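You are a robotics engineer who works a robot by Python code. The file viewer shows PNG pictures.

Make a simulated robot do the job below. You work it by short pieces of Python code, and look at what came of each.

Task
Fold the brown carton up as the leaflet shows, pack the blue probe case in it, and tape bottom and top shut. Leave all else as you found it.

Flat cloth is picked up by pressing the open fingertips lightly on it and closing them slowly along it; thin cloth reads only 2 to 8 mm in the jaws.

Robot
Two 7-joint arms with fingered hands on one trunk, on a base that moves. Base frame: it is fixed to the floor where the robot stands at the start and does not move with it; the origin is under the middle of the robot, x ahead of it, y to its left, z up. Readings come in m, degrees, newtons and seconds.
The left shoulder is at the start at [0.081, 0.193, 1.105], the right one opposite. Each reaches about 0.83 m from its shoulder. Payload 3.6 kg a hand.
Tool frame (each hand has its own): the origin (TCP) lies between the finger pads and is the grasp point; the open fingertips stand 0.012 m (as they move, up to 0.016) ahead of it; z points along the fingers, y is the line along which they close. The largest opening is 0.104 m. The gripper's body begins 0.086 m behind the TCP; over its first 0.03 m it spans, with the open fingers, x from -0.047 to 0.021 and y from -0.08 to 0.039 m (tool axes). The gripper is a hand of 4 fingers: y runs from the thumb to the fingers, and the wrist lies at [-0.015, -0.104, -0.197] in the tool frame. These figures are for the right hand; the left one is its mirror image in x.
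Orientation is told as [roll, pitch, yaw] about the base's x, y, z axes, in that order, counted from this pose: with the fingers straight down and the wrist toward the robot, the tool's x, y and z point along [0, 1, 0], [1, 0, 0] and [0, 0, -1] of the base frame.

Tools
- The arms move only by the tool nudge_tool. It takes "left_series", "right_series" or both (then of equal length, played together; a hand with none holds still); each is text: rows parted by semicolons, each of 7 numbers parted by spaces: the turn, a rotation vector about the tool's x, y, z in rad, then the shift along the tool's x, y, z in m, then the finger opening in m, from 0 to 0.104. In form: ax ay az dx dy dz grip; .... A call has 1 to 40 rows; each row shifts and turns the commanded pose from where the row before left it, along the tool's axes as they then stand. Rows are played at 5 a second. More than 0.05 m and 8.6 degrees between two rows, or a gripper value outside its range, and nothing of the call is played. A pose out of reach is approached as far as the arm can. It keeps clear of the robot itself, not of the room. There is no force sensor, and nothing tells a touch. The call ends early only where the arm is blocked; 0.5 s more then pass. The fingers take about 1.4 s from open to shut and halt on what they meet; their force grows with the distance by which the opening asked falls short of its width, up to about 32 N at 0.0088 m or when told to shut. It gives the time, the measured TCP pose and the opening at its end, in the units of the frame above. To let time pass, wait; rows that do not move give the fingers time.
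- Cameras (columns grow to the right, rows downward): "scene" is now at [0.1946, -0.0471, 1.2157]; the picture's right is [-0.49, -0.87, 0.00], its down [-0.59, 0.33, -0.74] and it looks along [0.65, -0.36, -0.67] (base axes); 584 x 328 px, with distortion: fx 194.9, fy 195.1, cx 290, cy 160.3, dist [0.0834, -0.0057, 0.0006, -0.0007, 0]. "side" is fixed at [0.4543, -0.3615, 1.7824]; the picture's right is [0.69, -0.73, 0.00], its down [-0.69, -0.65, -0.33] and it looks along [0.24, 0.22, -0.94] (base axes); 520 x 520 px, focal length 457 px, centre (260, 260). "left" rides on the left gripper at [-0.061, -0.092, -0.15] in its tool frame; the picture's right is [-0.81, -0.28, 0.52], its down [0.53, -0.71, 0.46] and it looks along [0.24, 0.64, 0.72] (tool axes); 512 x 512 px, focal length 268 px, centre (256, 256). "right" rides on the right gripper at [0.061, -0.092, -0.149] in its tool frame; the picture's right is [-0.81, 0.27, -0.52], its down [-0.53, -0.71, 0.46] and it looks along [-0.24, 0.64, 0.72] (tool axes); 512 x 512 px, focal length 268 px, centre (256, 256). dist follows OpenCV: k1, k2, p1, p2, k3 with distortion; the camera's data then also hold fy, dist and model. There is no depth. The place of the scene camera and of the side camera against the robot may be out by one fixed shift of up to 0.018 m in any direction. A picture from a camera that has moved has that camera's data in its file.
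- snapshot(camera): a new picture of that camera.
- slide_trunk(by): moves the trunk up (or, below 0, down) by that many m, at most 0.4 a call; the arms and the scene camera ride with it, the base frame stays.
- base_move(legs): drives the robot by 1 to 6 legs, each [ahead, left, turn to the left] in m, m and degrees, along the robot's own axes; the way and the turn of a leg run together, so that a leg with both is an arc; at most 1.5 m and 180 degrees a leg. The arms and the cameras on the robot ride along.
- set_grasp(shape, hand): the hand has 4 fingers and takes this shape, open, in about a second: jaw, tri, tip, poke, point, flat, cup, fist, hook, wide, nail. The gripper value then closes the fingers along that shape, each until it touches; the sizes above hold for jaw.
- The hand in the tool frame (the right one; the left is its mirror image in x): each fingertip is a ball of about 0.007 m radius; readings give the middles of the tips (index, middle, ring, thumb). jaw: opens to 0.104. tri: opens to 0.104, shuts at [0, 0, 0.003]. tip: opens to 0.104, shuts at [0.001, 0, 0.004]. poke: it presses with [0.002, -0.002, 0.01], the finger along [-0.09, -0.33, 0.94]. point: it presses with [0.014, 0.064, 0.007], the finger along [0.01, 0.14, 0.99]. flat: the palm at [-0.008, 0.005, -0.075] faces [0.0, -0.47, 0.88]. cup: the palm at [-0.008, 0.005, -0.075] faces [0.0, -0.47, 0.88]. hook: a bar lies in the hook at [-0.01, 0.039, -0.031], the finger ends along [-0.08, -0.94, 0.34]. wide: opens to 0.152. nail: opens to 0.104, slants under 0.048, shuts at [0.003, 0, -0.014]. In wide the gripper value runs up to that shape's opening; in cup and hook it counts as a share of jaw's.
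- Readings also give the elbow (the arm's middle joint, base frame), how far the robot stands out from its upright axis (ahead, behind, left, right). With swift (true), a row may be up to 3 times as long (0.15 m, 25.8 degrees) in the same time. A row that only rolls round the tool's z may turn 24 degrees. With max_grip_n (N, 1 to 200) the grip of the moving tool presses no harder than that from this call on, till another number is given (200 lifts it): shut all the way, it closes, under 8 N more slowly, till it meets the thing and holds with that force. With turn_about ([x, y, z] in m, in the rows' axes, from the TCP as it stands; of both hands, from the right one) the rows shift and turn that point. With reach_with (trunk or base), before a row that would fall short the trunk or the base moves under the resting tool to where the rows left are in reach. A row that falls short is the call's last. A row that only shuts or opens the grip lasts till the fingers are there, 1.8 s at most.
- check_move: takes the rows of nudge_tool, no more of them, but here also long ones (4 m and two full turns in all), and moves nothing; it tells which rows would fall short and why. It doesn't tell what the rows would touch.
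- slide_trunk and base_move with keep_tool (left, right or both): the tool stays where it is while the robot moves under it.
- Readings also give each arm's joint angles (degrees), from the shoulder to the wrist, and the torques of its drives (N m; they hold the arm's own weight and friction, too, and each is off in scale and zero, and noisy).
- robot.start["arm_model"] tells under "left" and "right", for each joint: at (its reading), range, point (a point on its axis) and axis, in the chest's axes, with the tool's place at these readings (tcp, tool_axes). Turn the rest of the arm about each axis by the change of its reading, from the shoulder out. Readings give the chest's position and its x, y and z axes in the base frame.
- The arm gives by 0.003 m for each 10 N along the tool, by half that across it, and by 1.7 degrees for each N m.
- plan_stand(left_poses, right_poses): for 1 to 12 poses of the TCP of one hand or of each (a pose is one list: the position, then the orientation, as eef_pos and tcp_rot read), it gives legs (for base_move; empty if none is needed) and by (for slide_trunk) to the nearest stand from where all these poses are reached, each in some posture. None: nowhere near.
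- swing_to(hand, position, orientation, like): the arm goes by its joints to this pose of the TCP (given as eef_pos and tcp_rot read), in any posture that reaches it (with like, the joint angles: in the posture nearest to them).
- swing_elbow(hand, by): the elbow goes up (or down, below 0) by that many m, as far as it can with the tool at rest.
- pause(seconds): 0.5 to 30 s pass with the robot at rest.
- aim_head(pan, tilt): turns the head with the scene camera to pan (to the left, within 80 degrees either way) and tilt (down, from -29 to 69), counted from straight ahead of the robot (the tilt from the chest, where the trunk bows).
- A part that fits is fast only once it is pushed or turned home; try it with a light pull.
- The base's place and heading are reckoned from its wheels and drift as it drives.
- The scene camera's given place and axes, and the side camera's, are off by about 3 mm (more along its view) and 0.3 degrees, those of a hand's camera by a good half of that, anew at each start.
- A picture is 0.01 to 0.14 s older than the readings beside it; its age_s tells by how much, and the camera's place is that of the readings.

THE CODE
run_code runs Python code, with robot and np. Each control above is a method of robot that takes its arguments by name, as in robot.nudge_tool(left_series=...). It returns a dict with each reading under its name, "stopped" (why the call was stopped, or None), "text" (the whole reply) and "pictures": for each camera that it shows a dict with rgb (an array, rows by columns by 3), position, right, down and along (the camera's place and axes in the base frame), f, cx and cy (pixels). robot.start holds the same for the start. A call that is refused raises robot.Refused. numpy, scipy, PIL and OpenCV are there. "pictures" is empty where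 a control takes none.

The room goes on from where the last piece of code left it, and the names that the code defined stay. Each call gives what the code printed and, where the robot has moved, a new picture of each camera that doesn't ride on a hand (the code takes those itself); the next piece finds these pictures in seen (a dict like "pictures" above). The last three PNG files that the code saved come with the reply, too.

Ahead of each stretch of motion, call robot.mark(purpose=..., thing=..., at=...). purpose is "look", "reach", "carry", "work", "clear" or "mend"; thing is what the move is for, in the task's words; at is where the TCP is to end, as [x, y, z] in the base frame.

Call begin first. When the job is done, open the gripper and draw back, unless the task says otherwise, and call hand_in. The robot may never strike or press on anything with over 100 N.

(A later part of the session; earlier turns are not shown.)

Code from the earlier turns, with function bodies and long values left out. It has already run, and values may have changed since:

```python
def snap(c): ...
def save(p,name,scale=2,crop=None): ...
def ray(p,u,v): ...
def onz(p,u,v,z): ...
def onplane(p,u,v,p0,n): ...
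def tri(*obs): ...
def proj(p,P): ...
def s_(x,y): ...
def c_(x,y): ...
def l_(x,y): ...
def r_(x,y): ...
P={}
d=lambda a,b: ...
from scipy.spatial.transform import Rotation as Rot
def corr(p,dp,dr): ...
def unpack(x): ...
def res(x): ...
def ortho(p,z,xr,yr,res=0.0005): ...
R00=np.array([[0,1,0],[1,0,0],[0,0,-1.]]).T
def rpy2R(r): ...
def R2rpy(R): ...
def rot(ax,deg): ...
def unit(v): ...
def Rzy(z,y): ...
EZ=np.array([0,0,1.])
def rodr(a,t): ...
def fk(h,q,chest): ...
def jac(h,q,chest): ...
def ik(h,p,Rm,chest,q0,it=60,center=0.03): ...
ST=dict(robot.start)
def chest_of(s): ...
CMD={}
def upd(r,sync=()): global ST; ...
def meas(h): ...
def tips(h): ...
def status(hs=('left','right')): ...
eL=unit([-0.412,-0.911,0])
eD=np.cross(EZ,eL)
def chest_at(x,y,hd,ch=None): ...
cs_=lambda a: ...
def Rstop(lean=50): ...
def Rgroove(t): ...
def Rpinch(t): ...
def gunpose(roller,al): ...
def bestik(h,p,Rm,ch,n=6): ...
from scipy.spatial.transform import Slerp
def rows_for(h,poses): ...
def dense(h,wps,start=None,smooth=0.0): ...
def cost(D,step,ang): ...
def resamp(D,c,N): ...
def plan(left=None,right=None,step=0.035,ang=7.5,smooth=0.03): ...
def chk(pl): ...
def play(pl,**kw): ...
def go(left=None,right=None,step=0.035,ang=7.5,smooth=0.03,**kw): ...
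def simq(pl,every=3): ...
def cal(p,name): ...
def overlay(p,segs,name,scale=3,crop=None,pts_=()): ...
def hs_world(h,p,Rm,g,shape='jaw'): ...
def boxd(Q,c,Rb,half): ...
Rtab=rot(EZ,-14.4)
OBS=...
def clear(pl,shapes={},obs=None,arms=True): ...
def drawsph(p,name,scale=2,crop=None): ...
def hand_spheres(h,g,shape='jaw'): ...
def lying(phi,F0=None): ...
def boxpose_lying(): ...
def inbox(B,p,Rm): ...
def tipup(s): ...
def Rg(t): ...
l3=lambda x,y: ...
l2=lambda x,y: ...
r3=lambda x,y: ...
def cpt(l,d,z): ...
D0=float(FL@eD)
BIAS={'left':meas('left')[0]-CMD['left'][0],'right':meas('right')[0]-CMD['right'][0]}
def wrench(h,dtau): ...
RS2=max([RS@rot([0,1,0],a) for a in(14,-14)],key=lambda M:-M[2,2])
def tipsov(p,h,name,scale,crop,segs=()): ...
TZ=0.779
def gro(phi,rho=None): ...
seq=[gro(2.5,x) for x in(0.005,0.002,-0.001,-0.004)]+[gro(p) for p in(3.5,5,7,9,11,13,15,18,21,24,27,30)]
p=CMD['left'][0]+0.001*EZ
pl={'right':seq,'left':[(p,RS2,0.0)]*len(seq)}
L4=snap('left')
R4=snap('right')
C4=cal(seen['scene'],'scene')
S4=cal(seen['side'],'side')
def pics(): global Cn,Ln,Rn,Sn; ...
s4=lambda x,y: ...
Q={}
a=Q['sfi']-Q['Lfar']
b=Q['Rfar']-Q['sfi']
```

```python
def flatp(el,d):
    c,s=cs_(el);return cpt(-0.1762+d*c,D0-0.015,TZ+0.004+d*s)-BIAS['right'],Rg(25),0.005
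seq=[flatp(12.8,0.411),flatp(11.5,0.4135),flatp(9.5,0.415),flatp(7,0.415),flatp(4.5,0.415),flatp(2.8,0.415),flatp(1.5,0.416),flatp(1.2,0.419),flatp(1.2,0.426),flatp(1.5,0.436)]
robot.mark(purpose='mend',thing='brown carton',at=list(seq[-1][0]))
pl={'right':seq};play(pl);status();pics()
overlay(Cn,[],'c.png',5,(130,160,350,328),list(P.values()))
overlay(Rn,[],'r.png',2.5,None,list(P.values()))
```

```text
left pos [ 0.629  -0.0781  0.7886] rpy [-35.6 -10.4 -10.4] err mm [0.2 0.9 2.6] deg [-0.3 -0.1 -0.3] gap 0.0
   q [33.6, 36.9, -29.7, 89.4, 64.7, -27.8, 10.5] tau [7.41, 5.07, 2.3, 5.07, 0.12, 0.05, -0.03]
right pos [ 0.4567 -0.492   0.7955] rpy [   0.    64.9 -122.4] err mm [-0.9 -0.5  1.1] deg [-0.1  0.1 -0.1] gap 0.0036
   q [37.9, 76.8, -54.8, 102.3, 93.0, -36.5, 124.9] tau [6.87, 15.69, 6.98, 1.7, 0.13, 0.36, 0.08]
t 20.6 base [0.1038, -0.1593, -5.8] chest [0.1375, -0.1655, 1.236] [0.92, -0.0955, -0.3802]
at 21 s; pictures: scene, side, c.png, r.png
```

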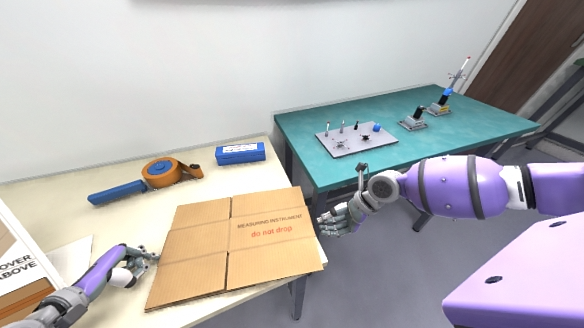

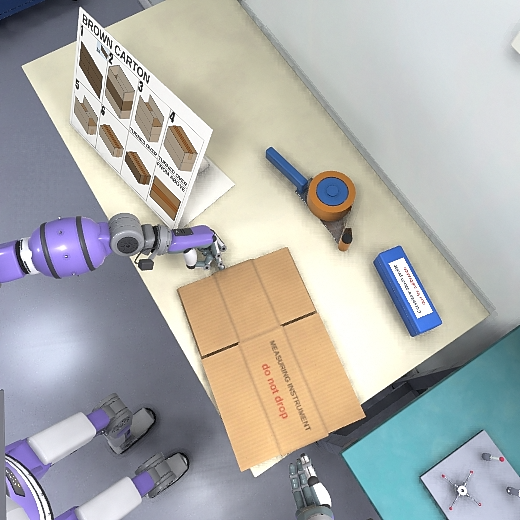

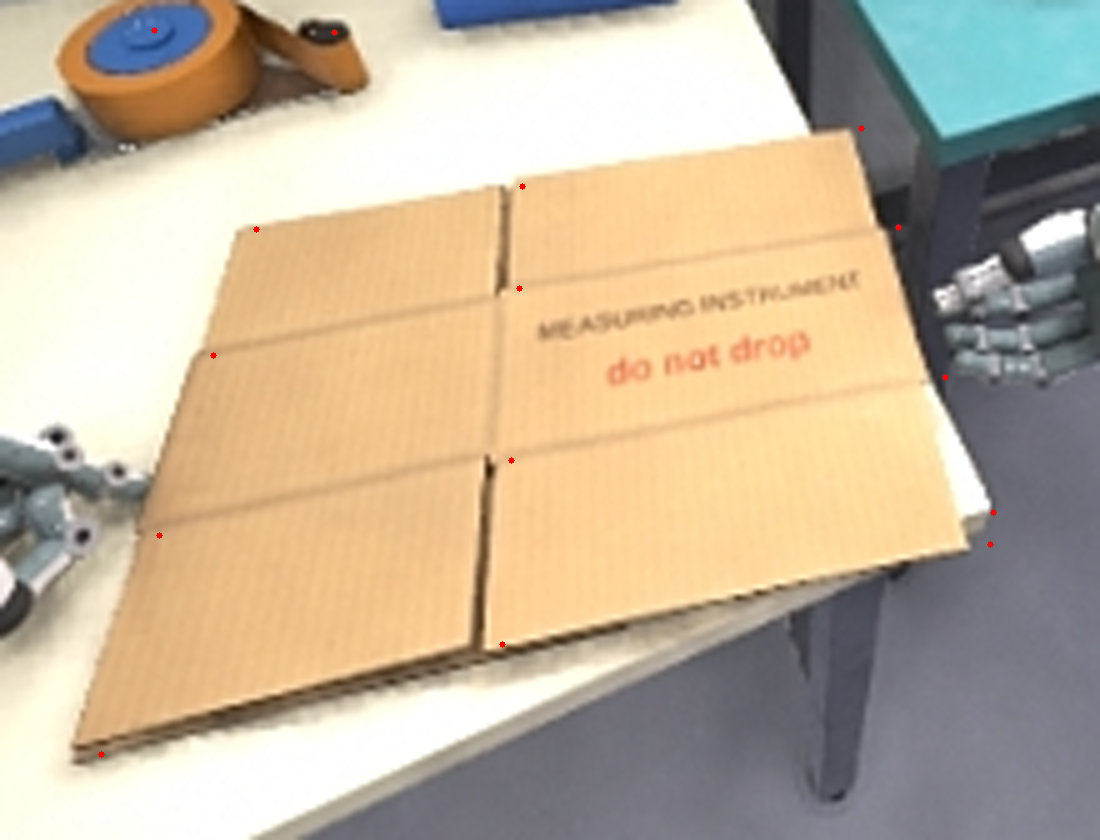

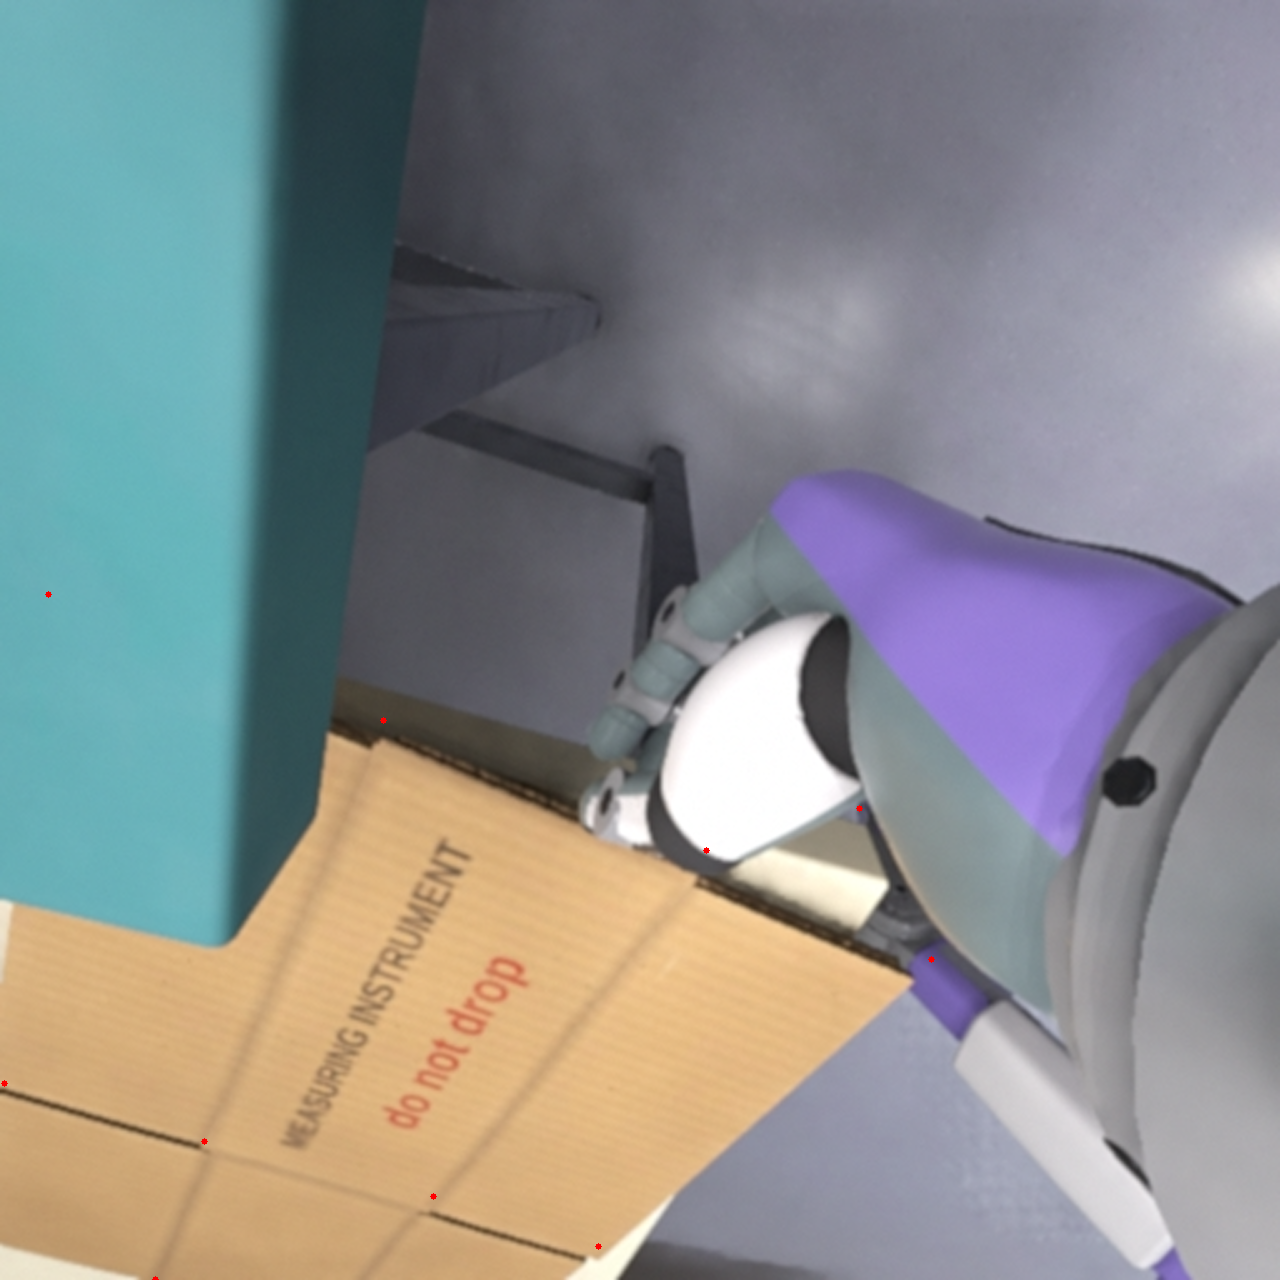

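```python
a=tri((Cn,130+484/5,160+652/5),(Rn,590/2.5,1260/2.5));b=tri((Cn,130+968/5,160+549/5),(Rn,911/2.5,985/2.5))
for x,e in(a,b):print(x,round(x@eL,4),round(x@eD,4),e)
TL0=a[0]@eL;TD0=a[0]@eD
def Rsc(t): c,s=cs_(t);return Rzy(c*eD-s*EZ,-c*EZ-s*eD)
def sc(d,z,t,g=0.045,l=None):
    Rm=Rsc(t);ball=cpt(TL0+0.045 if l is None else l,TD0+d,z)
    return ball-Rm@np.array([0,g/2+0.0075,0.004]),Rm,g
ch=chest_of(ST)
Rfin=rot([1,0,0],20)@rot(EZ,90)@R00
print(Rfin[:,2],Rfin[:,1])
pf=np.array([0.60,-0.33,1.03])
seq=[sc(-0.03,0.83,60),sc(-0.007,0.79,60),sc(0.005,0.80,25),sc(0.04,0.81,20)]
seq+=dense('right',[(pf,Rfin,0)],start=seq[-1])[::25]+[(pf,Rfin,0),(pf+[0.1,0,-0.02],Rfin,0)]
for q0 in([40,60,-60,110,-90,70,0],[40,60,-60,110,90,-70,170],[40,60,-60,110,90,-70,-170],list(ST['right_joint angles'])):
    q=np.array(q0,float);print(q0)
    for i,(p,Rm,g) in enumerate(seq):
        q,e,m,pt=ik('right',p,Rm,ch,q,40)
        if i<4 or i%2==0 or i==len(seq)-1:print(i,np.round(p,2),'e %.3f m %.0f'%(e,m),np.round(q),'el',np.round(pt[3],2),'wr',np.round(pt[5],2))
```

```text
[ 0.4594 -0.197   0.7914] -0.0098 0.4998 [0.0011825994371025173, 0.0011825994371024893]
[ 0.3598 -0.4086  0.7933] 0.224 0.4962 [2.557457936181051e-05, 2.5574579361794836e-05]
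[ 0.      0.342  -0.9397] [0.     0.9397 0.342 ]
[40, 60, -60, 110, -90, 70, 0]
0 [ 0.44 -0.24  0.85] e 0.000 m 27 [  90.   27.  -98.  117. -109.   81.  110.] el [ 0.39 -0.5   1.12] wr [ 0.43 -0.22  1.07]
1 [ 0.46 -0.25  0.81] e 0.000 m 35 [  88.   27. -100.  109. -111.   77.  104.] el [ 0.39 -0.5   1.1 ] wr [ 0.46 -0.23  1.03]
2 [ 0.45 -0.24  0.83] e 0.000 m 21 [  95.   11. -123.  120. -143.   92.  141.] el [ 0.42 -0.43  1.12] wr [ 0.34 -0.17  1.01]
3 [ 0.48 -0.26  0.84] e 0.000 m 19 [  98.   12. -124.  118. -145.   91.  141.] el [ 0.43 -0.43  1.14] wr [ 0.35 -0.18  1.01]
4 [ 0.48 -0.26  0.84] e 0.000 m 19 [  98.   12. -124.  118. -145.   91.  141.] el [ 0.43 -0.43  1.14] wr [ 0.35 -0.18  1.01]
6 [ 0.51 -0.27  0.88] e 0.000 m 23 [  97.   27. -106.  121. -132.   83.  132.] el [ 0.4  -0.51  1.14] wr [ 0.42 -0.22  1.08]
8 [ 0.53 -0.28  0.91] e 0.000 m 27 [  95.   37.  -89.  117. -114.   77.  123.] el [ 0.37 -0.55  1.15] wr [ 0.48 -0.28  1.13]
10 [ 0.55 -0.3   0.95] e 0.000 m 36 [ 98.  43. -83. 108. -91.  70. 116.] el [ 0.35 -0.58  1.17] wr [ 0.53 -0.35  1.16]
12 [ 0.57 -0.31  0.98] e 0.000 m 48 [ 99.  46. -80.  96. -70.  67. 109.] el [ 0.35 -0.59  1.18] wr [ 0.58 -0.41  1.18]
14 [ 0.59 -0.33  1.02] e 0.000 m 46 [100.  47. -79.  83. -51.  69. 105.] el [ 0.34 -0.59  1.18] wr [ 0.61 -0.48  1.18]
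16 [ 0.7  -0.33  1.01] e 0.000 m 22 [103.  19. -79.  24. -44.  88.  86.] el [ 0.43 -0.46  1.19] wr [ 0.71 -0.5   1.16]
[40, 60, -60, 110, 90, -70, 170]
0 [ 0.44 -0.24  0.85] e 0.245 m 0 [  20.  -23.   -9.  117.  -45. -115.  172.] el [ 0.17 -0.24  0.94] wr [ 0.44 -0.26  1.05]
1 [ 0.46 -0.25  0.81] e 0.213 m 0 [  22.  -23.   -2.  110.  -39. -115.  172.] el [ 0.18 -0.24  0.94] wr [ 0.46 -0.29  1.01]
2 [ 0.45 -0.24  0.83] e 0.247 m 0 [-10. -23. -20. 121. -50. -68. 172.] el [ 0.02 -0.22  0.97] wr [ 0.31 -0.21  0.97]
3 [ 0.48 -0.26  0.84] e 0.245 m 0 [ -6. -23. -17. 120. -50. -65. 172.] el [ 0.04 -0.22  0.96] wr [ 0.33 -0.22  0.97]
4 [ 0.48 -0.26  0.84] e 0.245 m 0 [ -6. -23. -17. 120. -50. -65. 172.] el [ 0.04 -0.22  0.96] wr [ 0.33 -0.22  0.97]
6 [ 0.51 -0.27  0.88] e 0.278 m 0 [ 17. -23.  -9. 122. -43. -99. 172.] el [ 0.15 -0.23  0.94] wr [ 0.42 -0.27  1.05]
8 [ 0.53 -0.28  0.91] e 0.357 m 0 [  44.  -23.   10.  118.  -48. -115.  172.] el [ 0.28 -0.26  0.97] wr [ 0.49 -0.36  1.14]
10 [ 0.55 -0.3   0.95] e 0.561 m 0 [  71.  -23.   32.  119.  -74. -115.  172.] el [ 0.38 -0.28  1.06] wr [ 0.47 -0.46  1.26]
12 [ 0.57 -0.31  0.98] e 0.123 m 0 [144. -23. 147.  97. -97. -80. 172.] el [ 0.41 -0.28  1.36] wr [ 0.57 -0.44  1.18]
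14 [ 0.59 -0.33  1.02] e 0.205 m 0 [ 136.  -21.  137.   86.  -90. -101.  172.] el [ 0.43 -0.29  1.33] wr [ 0.6  -0.47  1.19]
16 [ 0.7  -0.33  1.01] e 0.349 m 0 [125.  -8. 141.  49. -88. -98. 172.] el [ 0.45 -0.36  1.28] wr [ 0.69 -0.48  1.18]
[40, 60, -60, 110, 90, -70, -170]
0 [ 0.44 -0.24  0.85] e 0.000 m 27 [ 89.  27. -96. 117.  70. -83. -70.] el [ 0.39 -0.5   1.11] wr [ 0.43 -0.22  1.07]
1 [ 0.46 -0.25  0.81] e 0.000 m 35 [ 85.  27. -96. 109.  67. -79. -77.] el [ 0.38 -0.5   1.09] wr [ 0.46 -0.23  1.03]
2 [ 0.45 -0.24  0.83] e 0.000 m 21 [  91.   13. -119.  120.   35.  -94.  -42.] el [ 0.41 -0.44  1.1 ] wr [ 0.34 -0.17  1.01]
3 [ 0.48 -0.26  0.84] e 0.000 m 20 [  93.   15. -119.  118.   32.  -95.  -44.] el [ 0.41 -0.44  1.11] wr [ 0.35 -0.18  1.01]
4 [ 0.48 -0.26  0.84] e 0.000 m 20 [  93.   15. -119.  118.   32.  -95.  -44.] el [ 0.41 -0.44  1.11] wr [ 0.35 -0.18  1.01]
6 [ 0.51 -0.27  0.88] e 0.000 m 23 [  92.   28. -101.  121.   46.  -86.  -52.] el [ 0.39 -0.51  1.13] wr [ 0.42 -0.22  1.08]
8 [ 0.53 -0.28  0.91] e 0.000 m 27 [ 95.  37. -89. 117.  66. -77. -57.] el [ 0.37 -0.55  1.15] wr [ 0.48 -0.28  1.13]
10 [ 0.55 -0.3   0.95] e 0.000 m 36 [ 94.  43. -79. 108.  87. -73. -64.] el [ 0.35 -0.57  1.16] wr [ 0.53 -0.35  1.16]
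12 [ 0.57 -0.31  0.98] e 0.000 m 40 [ 90.  44. -66.  96. 103. -75. -69.] el [ 0.34 -0.58  1.15] wr [ 0.58 -0.41  1.18]
14 [ 0.59 -0.33  1.02] e 0.000 m 34 [ 83.  41. -51.  83. 112. -81. -68.] el [ 0.34 -0.57  1.12] wr [ 0.61 -0.48  1.18]
16 [ 0.7  -0.33  1.01] e 0.000 m 22 [ 98.  16. -51.  24. 110. -93. -91.] el [ 0.43 -0.46  1.17] wr [ 0.72 -0.5   1.16]
[37.9, 76.8, -54.8, 102.3, 93.0, -36.5, 124.9]
0 [ 0.44 -0.24  0.85] e 0.245 m 0 [  20.  -23.   -9.  117.  -45. -115.  172.] el [ 0.17 -0.24  0.94] wr [ 0.44 -0.26  1.05]
1 [ 0.46 -0.25  0.81] e 0.213 m 0 [  22.  -23.   -2.  110.  -39. -115.  172.] el [ 0.18 -0.24  0.94] wr [ 0.46 -0.29  1.01]
2 [ 0.45 -0.24  0.83] e 0.247 m 0 [-10. -23. -20. 121. -50. -68. 172.] el [ 0.02 -0.22  0.97] wr [ 0.31 -0.21  0.97]
3 [ 0.48 -0.26  0.84] e 0.245 m 0 [ -6. -23. -17. 120. -50. -65. 172.] el [ 0.04 -0.22  0.96] wr [ 0.33 -0.22  0.97]
4 [ 0.48 -0.26  0.84] e 0.245 m 0 [ -6. -23. -17. 120. -50. -65. 172.] el [ 0.04 -0.22  0.96] wr [ 0.33 -0.22  0.97]
6 [ 0.51 -0.27  0.88] e 0.278 m 0 [ 17. -23.  -9. 122. -43. -99. 172.] el [ 0.15 -0.23  0.94] wr [ 0.42 -0.27  1.05]
8 [ 0.53 -0.28  0.91] e 0.357 m 0 [  44.  -23.   10.  118.  -48. -115.  172.] el [ 0.28 -0.26  0.97] wr [ 0.49 -0.36  1.14]
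10 [ 0.55 -0.3   0.95] e 0.561 m 0 [  71.  -23.   32.  119.  -74. -115.  172.] el [ 0.38 -0.28  1.06] wr [ 0.47 -0.46  1.26]
12 [ 0.57 -0.31  0.98] e 0.123 m 0 [144. -23. 147.  97. -97. -80. 172.] el [ 0.41 -0.28  1.36] wr [ 0.57 -0.44  1.18]
14 [ 0.59 -0.33  1.02] e 0.205 m 0 [ 136.  -21.  137.   86.  -90. -101.  172.] el [ 0.43 -0.29  1.33] wr [ 0.6  -0.47  1.19]
16 [ 0.7  -0.33  1.01] e 0.349 m 0 [125.  -8. 141.  49. -88. -98. 172.] el [ 0.45 -0.36  1.28] wr [ 0.69 -0.48  1.18]
at 21 s; pictures: none, as the robot has not moved
```

```python
RLw=rot([1,0,0],-20)@rot(EZ,-90)@R00
pl=plan(left=[(CMD['left'][0]+[-0.01,-0.01,0.08],None,0.0),([0.60,-0.09,1.12],RLw,0.0)],right=[([0.435,-0.46,0.91],Slerp([0,1],Rot.from_matrix([CMD['right'][1],R00]))(0.45).as_matrix(),0.045)])
chk(pl);clear(pl);simq(pl,5)
pre=sc(-0.035,0.85,60)
qa,e,m,pt=ik('right',*pl['right'][-1][:2],ch,ST['right_joint angles'],30)
qb,e,m,pt=ik('right',*pre[:2],ch,[89,27,-96,117,70,-83,-70],30,0.0);print(qb,e)
for s in np.linspace(0,1,9):
    p,Rm,pt,_=fk('right',qa+s*(qb-qa),ch);c,r=hs_world('right',p,Rm,0.045)
    print(np.round(p,3),[round(float((boxd(c,*OBS[k])-r).min()),3) for k in('teal','table')])
```

```text
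check 13 rows: every row is in reach
left fingertips at the last pose, as now bent (base frame): [[0.598, -0.092, 1.117], [0.609, -0.069, 1.163], [0.625, -0.064, 1.169], [0.594, -0.072, 1.158]]
right fingertips at the last pose, as now bent (base frame): [[0.444, -0.46, 0.904], [0.429, -0.466, 0.898], [0.415, -0.475, 0.895], [0.429, -0.45, 0.913]]
  clear ('left', 'table') 0.033 row 0 sphere 0
  clear ('left', 'leaflet') 0.049 row 0 sphere 19
  clear ('right', 'table') 0.013 row 0 sphere 5
  clear ('right', 'teal') 0.046 row 10 sphere 2
left 0 [ 0.625 -0.083  0.819] e 0.000 m 47 [ 33.  38. -27.  97.  57. -32.  20.] el [0.26 0.2  0.98] wr [0.52 0.06 0.95]
left 5 [ 0.612 -0.089  0.954] e 0.000 m 36 [ 46.  50. -29. 108.  81. -45.  -2.] el [0.31 0.24 1.04] wr [0.55 0.08 1.08]
left 10 [ 0.604 -0.09   1.072] e 0.000 m 43 [ 68.  47. -29. 101. 102. -72. -32.] el [0.37 0.22 1.09] wr [0.6  0.08 1.21]
left 12 [ 0.6  -0.09  1.12] e 0.000 m 33 [ 79.  45. -32.  96. 108. -82. -41.] el [0.4  0.21 1.12] wr [0.62 0.08 1.27]
right 0 [ 0.456 -0.489  0.803] e 0.000 m 39 [ 38.  78. -54. 105.  90. -38. 125.] el [ 0.15 -0.66  1.15] wr [ 0.37 -0.59  0.98]
right 5 [ 0.447 -0.477  0.848] e 0.000 m 28 [ 39.  83. -50. 116.  77. -44. 121.] el [ 0.14 -0.67  1.17] wr [ 0.38 -0.57  1.04]
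right 10 [ 0.438 -0.465  0.892] e 0.000 m 18 [ 41.  86. -45. 126.  68. -52. 113.] el [ 0.14 -0.67  1.2 ] wr [ 0.37 -0.54  1.09]
right 12 [ 0.435 -0.46   0.91 ] e 0.000 m 14 [ 42.  88. -44. 130.  65. -55. 109.] el [ 0.13 -0.67  1.2 ] wr [ 0.37 -0.52  1.11]
[ 90.3902  27.0485 -94.5341 119.3298  72.3396 -84.6114 -68.3926] 4.2907890949747575e-16
[ 0.435 -0.46   0.91 ] [0.052, 0.101]
[ 0.422 -0.421  0.89 ] [0.071, 0.079]
[ 0.41  -0.384  0.876] [0.087, 0.066]
[ 0.401 -0.353  0.866] [0.126, 0.059]
[ 0.398 -0.327  0.86 ] [0.17, 0.056]
[ 0.4   -0.304  0.858] [0.202, 0.055]
[ 0.409 -0.282  0.859] [0.223, 0.058]
[ 0.42  -0.259  0.863] [0.243, 0.062]
[ 0.431 -0.233  0.868] [0.274, 0.067]
at 21 s; pictures: scene, side
```

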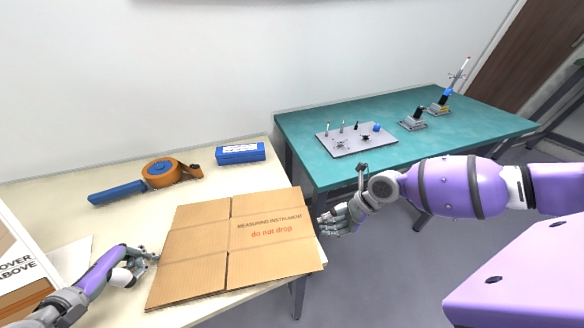

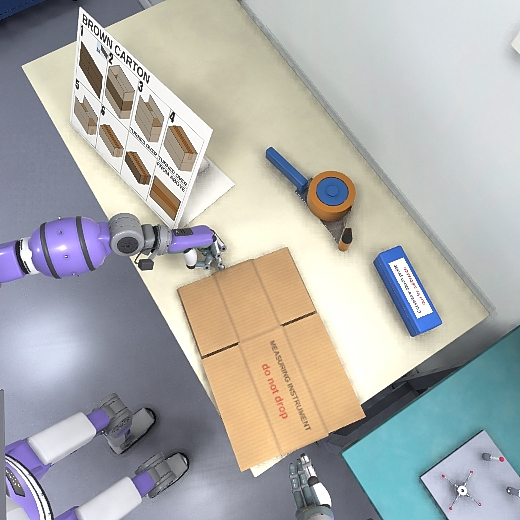

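```python
robot.mark(purpose='reach',thing='brown carton',at=list(pre[0]))
play(pl)
r=upd(robot.swing_to(hand='right',position=list(pre[0]),orientation=list(R2rpy(pre[1])),like=list(qb)),('right',))
CMD['right']=[pre[0],pre[1],0.045];status()
r=upd(robot.set_grasp(shape='jaw',hand='left'));CMD['left'][2]=0.104
go(right=[sc(-0.018,0.7925,60)],step=0.02);status();pics()
print(np.array([(t@eL-TL0,t@eD-TD0,t[2]) for t in tips('right')]))
seg=[(cpt(TL0,TD0,z),cpt(TL0+0.234,TD0-0.003,z)) for z in(0.7915,0.7875)]
tipsov(Rn,'right','r.png',4,(130,180,380,400),seg)
```

```text
left pos [ 0.5987 -0.0896  1.1214] rpy [  0.  -19.9 -90.1] err mm [-1.3  0.4  1.4] deg [ 0.1 -0.  -0.1] gap 0.0
   q [77.8, 42.4, -28.5, 96.6, 105.9, -84.5, -40.2] tau [13.53, 2.89, 3.99, 3.42, 0.72, 0.47, 0.0]
right pos [ 0.4313 -0.2323  0.8674] rpy [ -0.3  30.1 155.4] err mm [ 0.4  1.2 -1.1] deg [ 0.2 -0.2 -0.1] gap 0.043
   q [89.1, 27.3, -93.2, 119.5, 71.5, -85.6, -68.6] tau [13.69, -0.19, 7.71, 2.02, 0.25, -0.03, 0.0]
t 27.7 base [0.1039, -0.1593, -5.8] chest [0.1378, -0.1654, 1.2352] [0.9198, -0.0955, -0.3806]
check 3 rows: every row is in reach
right fingertips at the last pose, as now bent (base frame): [[0.422, -0.236, 0.793], [0.43, -0.221, 0.793], [0.434, -0.204, 0.796], [0.471, -0.252, 0.823]]
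left pos [ 0.5987 -0.0896  1.1215] rpy [  0.  -19.9 -90.1] err mm [-1.3  0.4  1.5] deg [ 0.1 -0.  -0.1] gap 0.1007
   q [77.8, 42.4, -28.5, 96.6, 105.9, -84.5, -40.2] tau [13.56, 3.17, 4.32, 3.33, 0.83, 0.55, 0.05]
right pos [ 0.444  -0.2412  0.8109] rpy [ -0.3  30.1 155.5] err mm [-2.4 -0.7 -0.1] deg [ 0.2 -0.2 -0. ] gap 0.043
   q [84.3, 27.0, -96.4, 111.2, 66.2, -80.0, -74.8] tau [13.82, 0.54, 7.52, 2.45, 0.16, 0.04, 0.12]
t 29.7 base [0.1039, -0.1593, -5.8] chest [0.1377, -0.1654, 1.2352] [0.9198, -0.0955, -0.3805]
[[ 0.0516 -0.0201  0.7913]
 [ 0.0351 -0.0189  0.7923]
 [ 0.0186 -0.0224  0.7964]
 [ 0.0465  0.032   0.8239]]
at 30 s; pictures: scene, side, r.png
```

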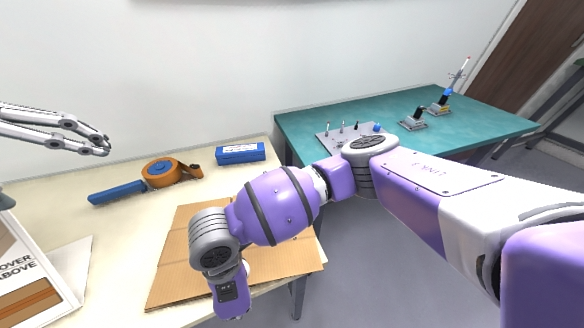

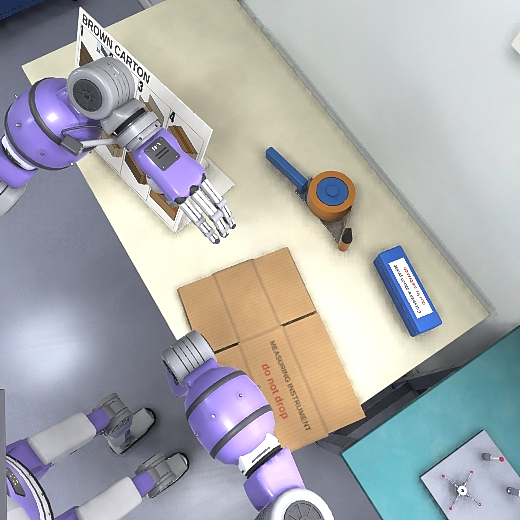

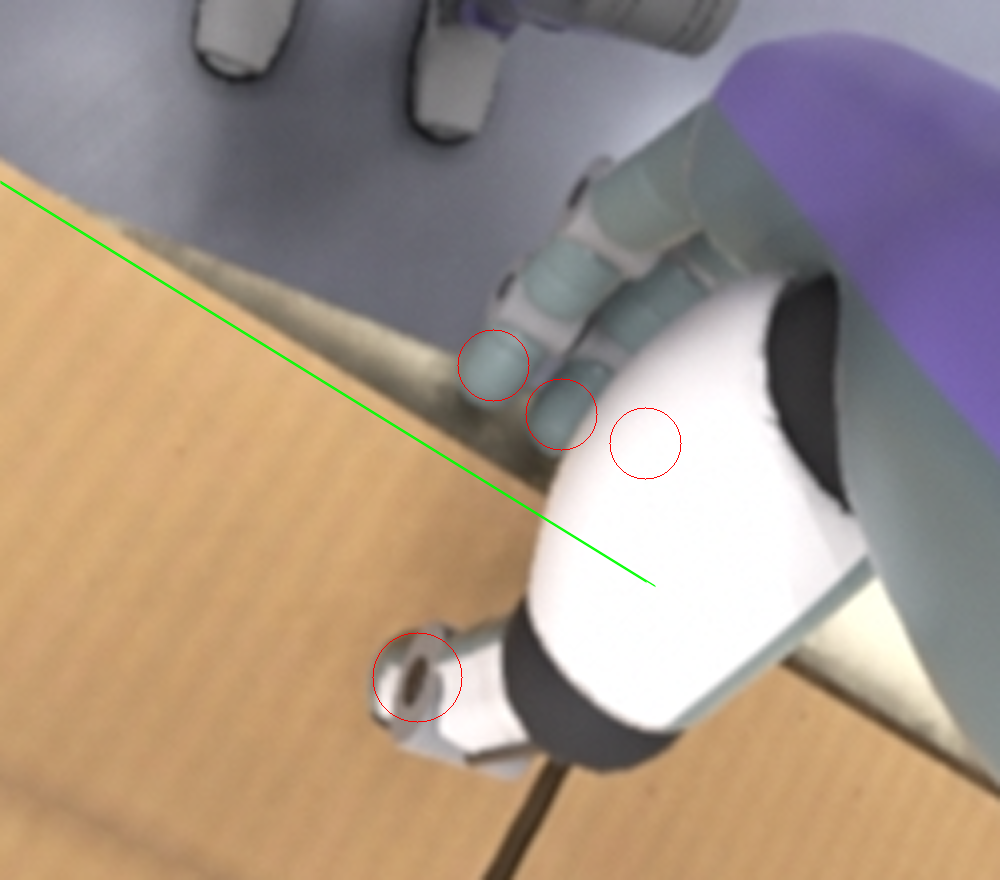

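```python
e1=onz(Rn,130+545/4,180+493/4,0.7915);e2=onz(Rn,130+120/4,180+232/4,0.7915);print(e1@eL-TL0,e1@eD-TD0,e2@eL-TL0,e2@eD-TD0)
TD0=e1@eD
def Rsc(t): c,s=cs_(t);return Rzy(c*eD-s*EZ,-c*EZ-s*eD)@rot([0,1,0],6)
print((np.array(ST['right_fingertips'])@rot([0,1,0],6).T))
BR=meas('right')[0]-CMD['right'][0]
def sc(d,z,t,g=0.045):
    Rm=Rsc(t);ball=cpt(TL0+0.034,TD0+d,z)
    return ball-Rm@np.array([-0.011,g/2+0.0065,0.004])-BR,Rm,g
robot.mark(purpose='reach',thing='brown carton',at=list(sc(-0.011,0.785,60)[0]))
go(right=[sc(-0.011,0.785,60)],step=0.004,ang=3);status(['right']);pics()
print(np.array([(t@eL-TL0,t@eD-TD0,t[2]) for t in tips('right')]))
tipsov(Rn,'right','r.png',4,(130,180,380,400))
```

```text
0.029879100831404957 -0.00445641064739305 0.12117024866204694 -0.004915345576814556
[[ 0.0056  0.0308  0.0042]
 [-0.0109  0.0293  0.0058]
 [-0.0278  0.0303  0.0022]
 [ 0.0001 -0.0306  0.0027]]
check 3 rows: every row is in reach
right fingertips at the last pose, as now bent (base frame): [[0.425, -0.236, 0.786], [0.434, -0.221, 0.785], [0.439, -0.204, 0.787], [0.475, -0.251, 0.816]]
right pos [ 0.4491 -0.2403  0.8044] rpy [  5.7  29.5 155.8] err mm [-0.8 -0.5  0.4] deg [0.4 0.3 0.3] gap 0.0431
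   q [84.5, 23.0, -96.6, 105.5, 68.7, -83.5, -73.3] tau [13.71, 0.46, 6.59, 1.49, -0.1, -0.08, 0.03]
t 30.8 base [0.1038, -0.1593, -5.8] chest [0.1374, -0.1653, 1.2352] [0.92, -0.0955, -0.3802]
[[ 0.0495 -0.0105  0.7871]
 [ 0.033  -0.0097  0.7858]
 [ 0.0159 -0.0126  0.7877]
 [ 0.0437  0.0408  0.8171]]
at 31 s; pictures: scene, side, r.png
```

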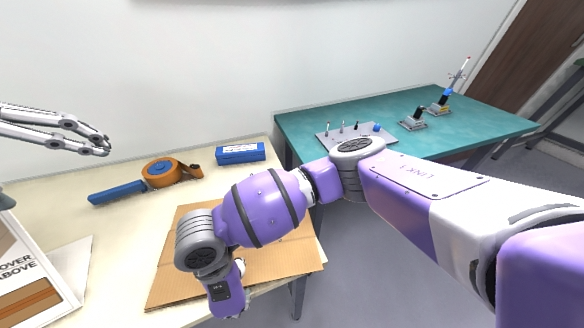

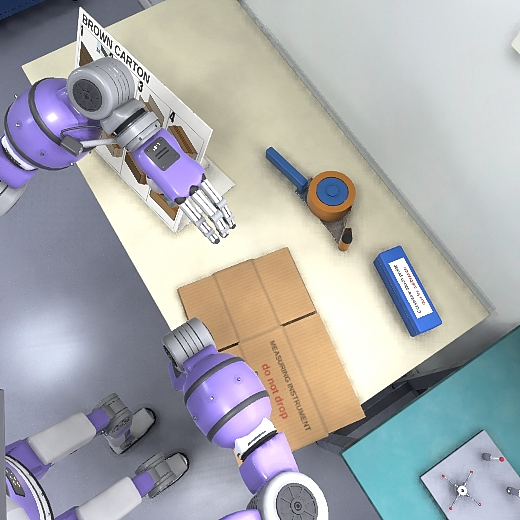

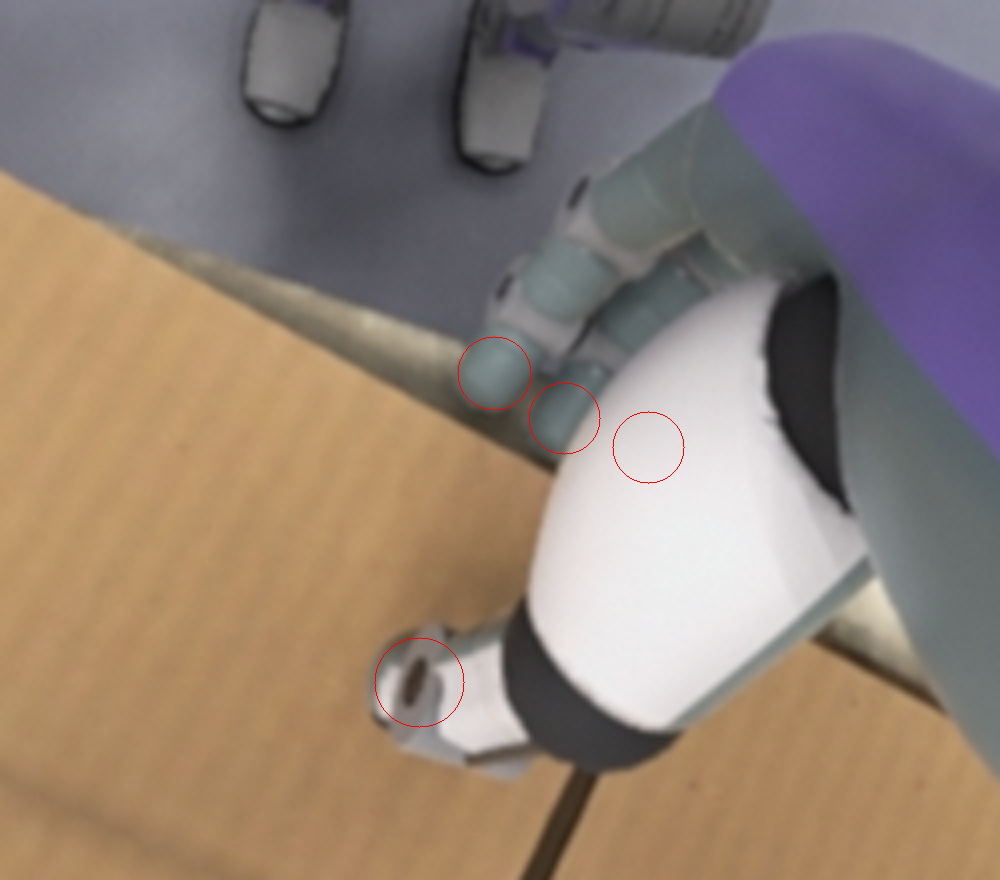

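```python
BR=meas('right')[0]-CMD['right'][0];BR[2]=0
seq=[sc(*a) for a in[(-0.007,0.7862,60),(-0.004,0.7865,59),(-0.002,0.7875,55),(-0.0005,0.7895,50),(0.001,0.792,45),(0.0025,0.795,40),(0.004,0.798,35),(0.006,0.801,30),(0.009,0.803,26),(0.014,0.804,25),(0.020,0.804,25)]]
robot.mark(purpose='reach',thing='brown carton',at=list(seq[-1][0]))
pl={'right':seq}
if chk(pl): play(pl)
status(['right']);pics()
print(np.array([(t@eL-TL0,t@eD-TD0,t[2]) for t in tips('right')]))
tipsov(Rn,'right','r.png',2.5,(0,0,512,512));save(Ln,'l.png',2)
```

```text
check 11 rows: every row is in reach
right fingertips at the last pose, as now bent (base frame): [[0.452, -0.248, 0.805], [0.461, -0.234, 0.805], [0.465, -0.217, 0.804], [0.477, -0.253, 0.858]]
right pos [ 0.4625 -0.2475  0.8326] rpy [  5.9  65.  155.7] err mm [-0.5 -0.8  0.1] deg [ 0.  -0.   0.1] gap 0.0446
   q [86.0, 14.2, -111.3, 115.4, 35.9, -99.7, -46.5] tau [13.32, -0.98, 7.25, 2.41, -0.34, -0.42, -0.01]
t 33.4 base [0.1039, -0.1593, -5.8] chest [0.1358, -0.165, 1.2367] [0.9208, -0.0956, -0.3782]
[[0.0512 0.0188 0.8036]
 [0.034  0.0205 0.8045]
 [0.0169 0.0172 0.8042]
 [0.0448 0.0434 0.8592]]
at 33 s; pictures: scene, side, r.png, l.png
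```

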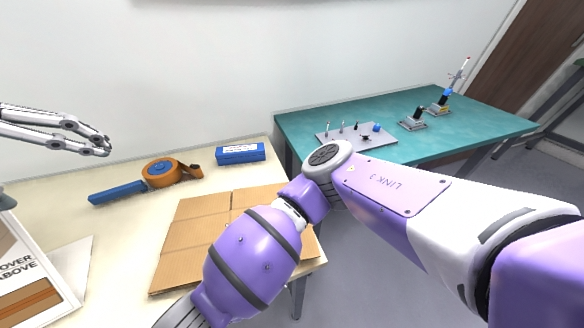

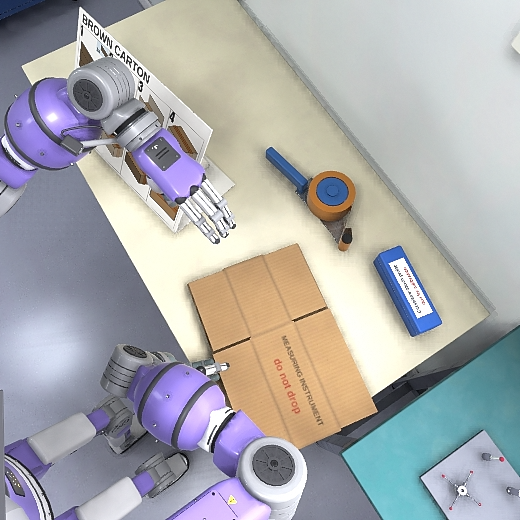

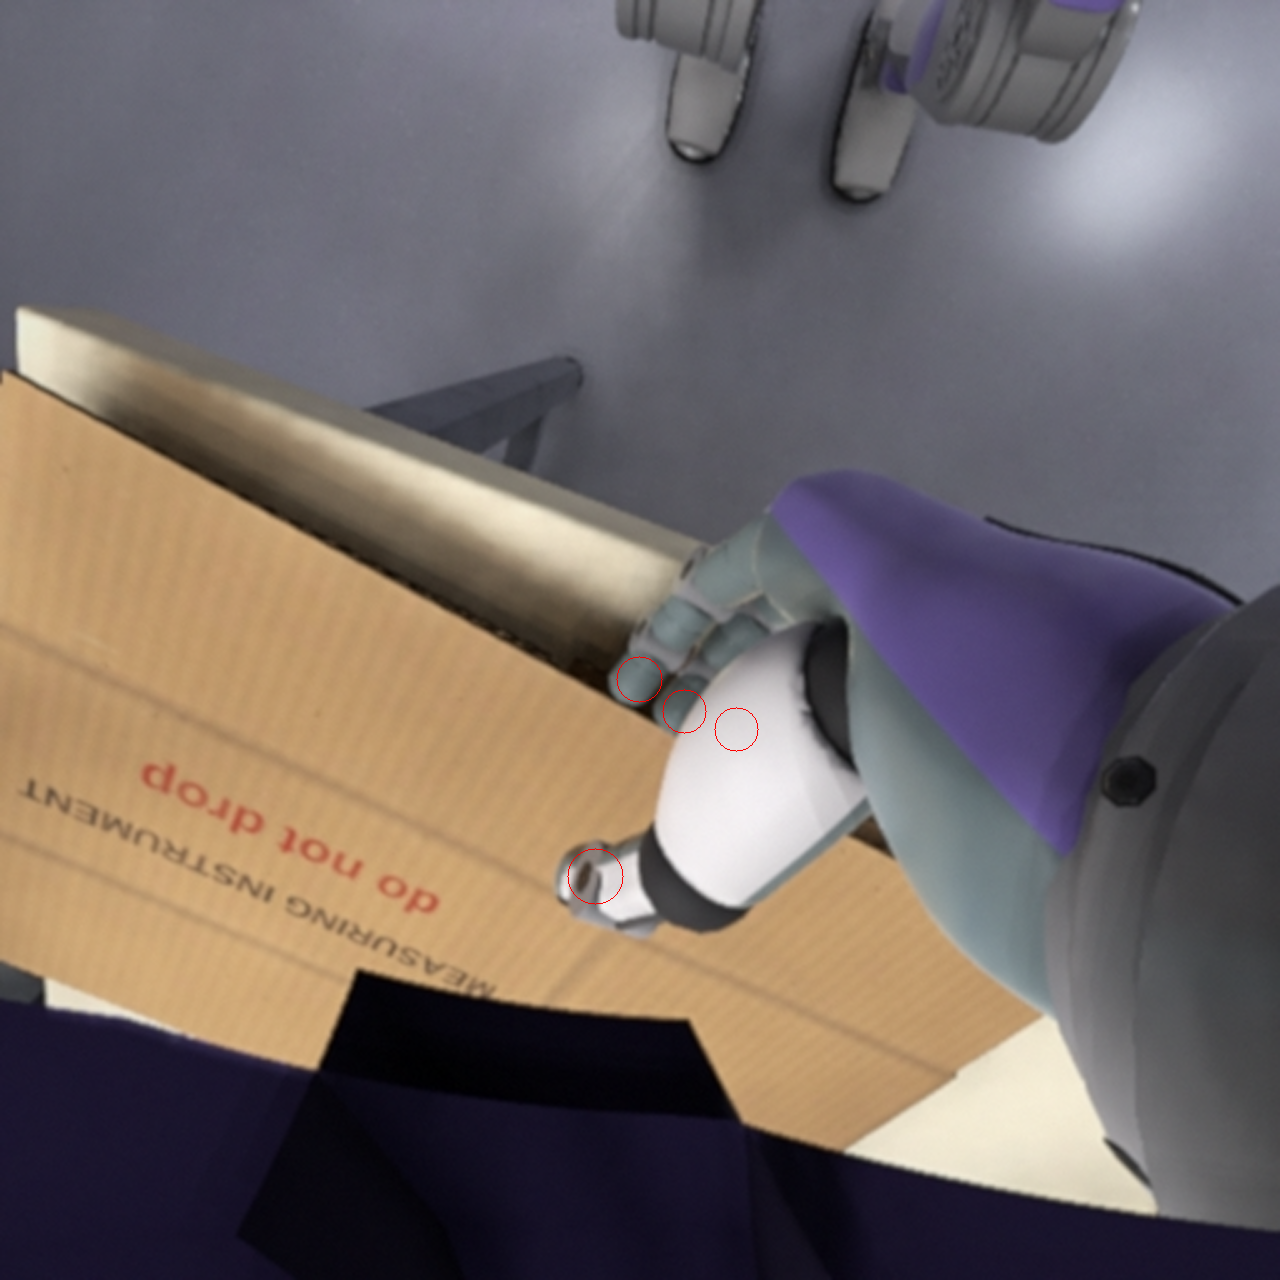

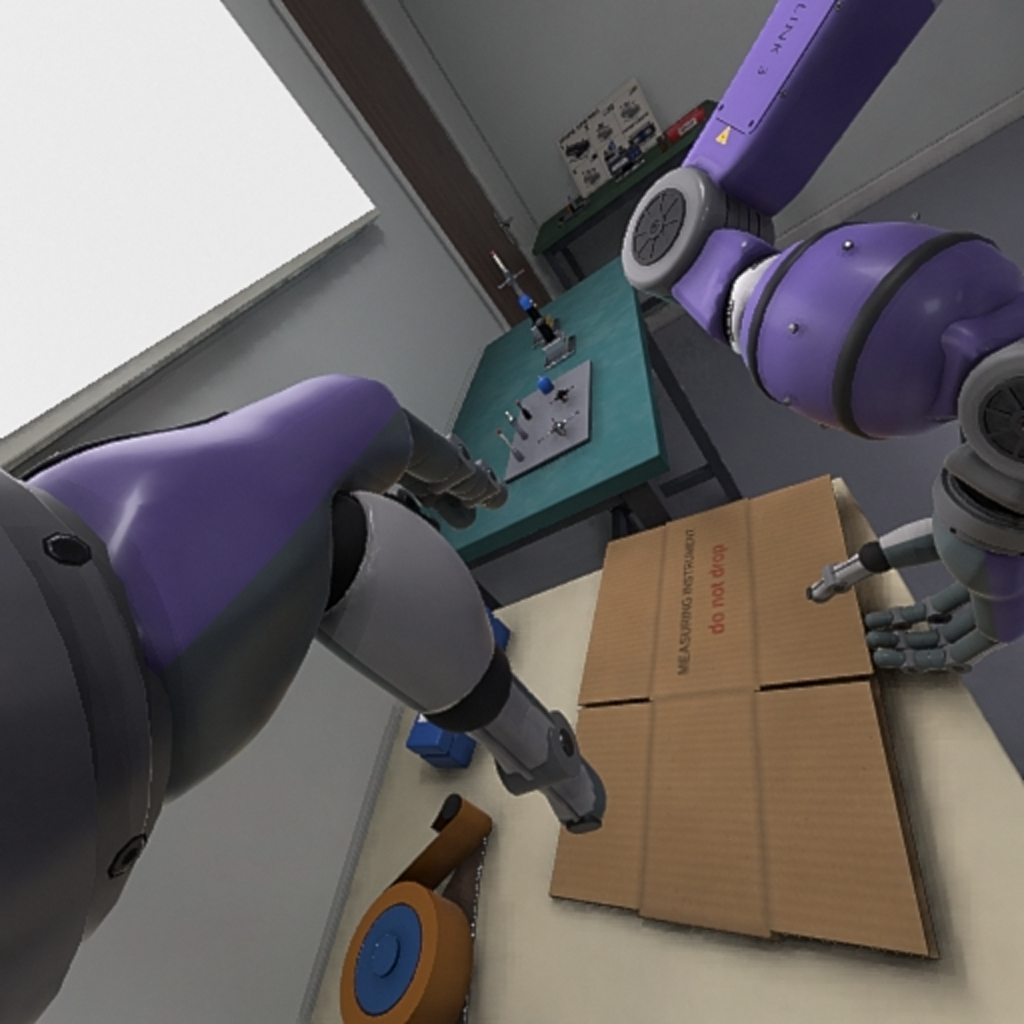

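```python
save(Ln,'l.png',8,(370,230,512,400));save(Rn,'r.png',8,(170,220,330,330))
for nm,o in dict(Tright=[(Ln,830/2,476/2),(Rn,3/2.5,372/2.5)],Tleft=[(Ln,872/2,676/2)],Lnear=[(Ln,769/2,935/2),(Rn,955/2.5,1077/2.5),(Sn,224,268)],B=[(Ln,927/2,956/2),(Sn,187.5,283.5),(Cn,148.5,293)],A=[(Ln,552/2,895/2),(Sn,298,243.5),(Cn,180.5,199)]).items():
    if len(o)>1:
        x,e=tri(*o);print(nm,round(x@eL-TL0,4),round(x@eD-TD0,4),round(x[2],4),np.round(e,4))
save(Cn,'c.png',8,(130,170,260,310))
```

```text
Tright 0.2377 0.0289 0.8048 [0.0003 0.0003]
Lnear -0.1675 0.1207 0.7931 [0.0023 0.0009 0.0028]
B -0.1647 0.0341 0.8004 [0.0003 0.0003 0.0004]
A -0.1628 0.3006 0.7848 [0.0029 0.0027 0.0027]
at 33 s; pictures: l.png, r.png, c.png
```

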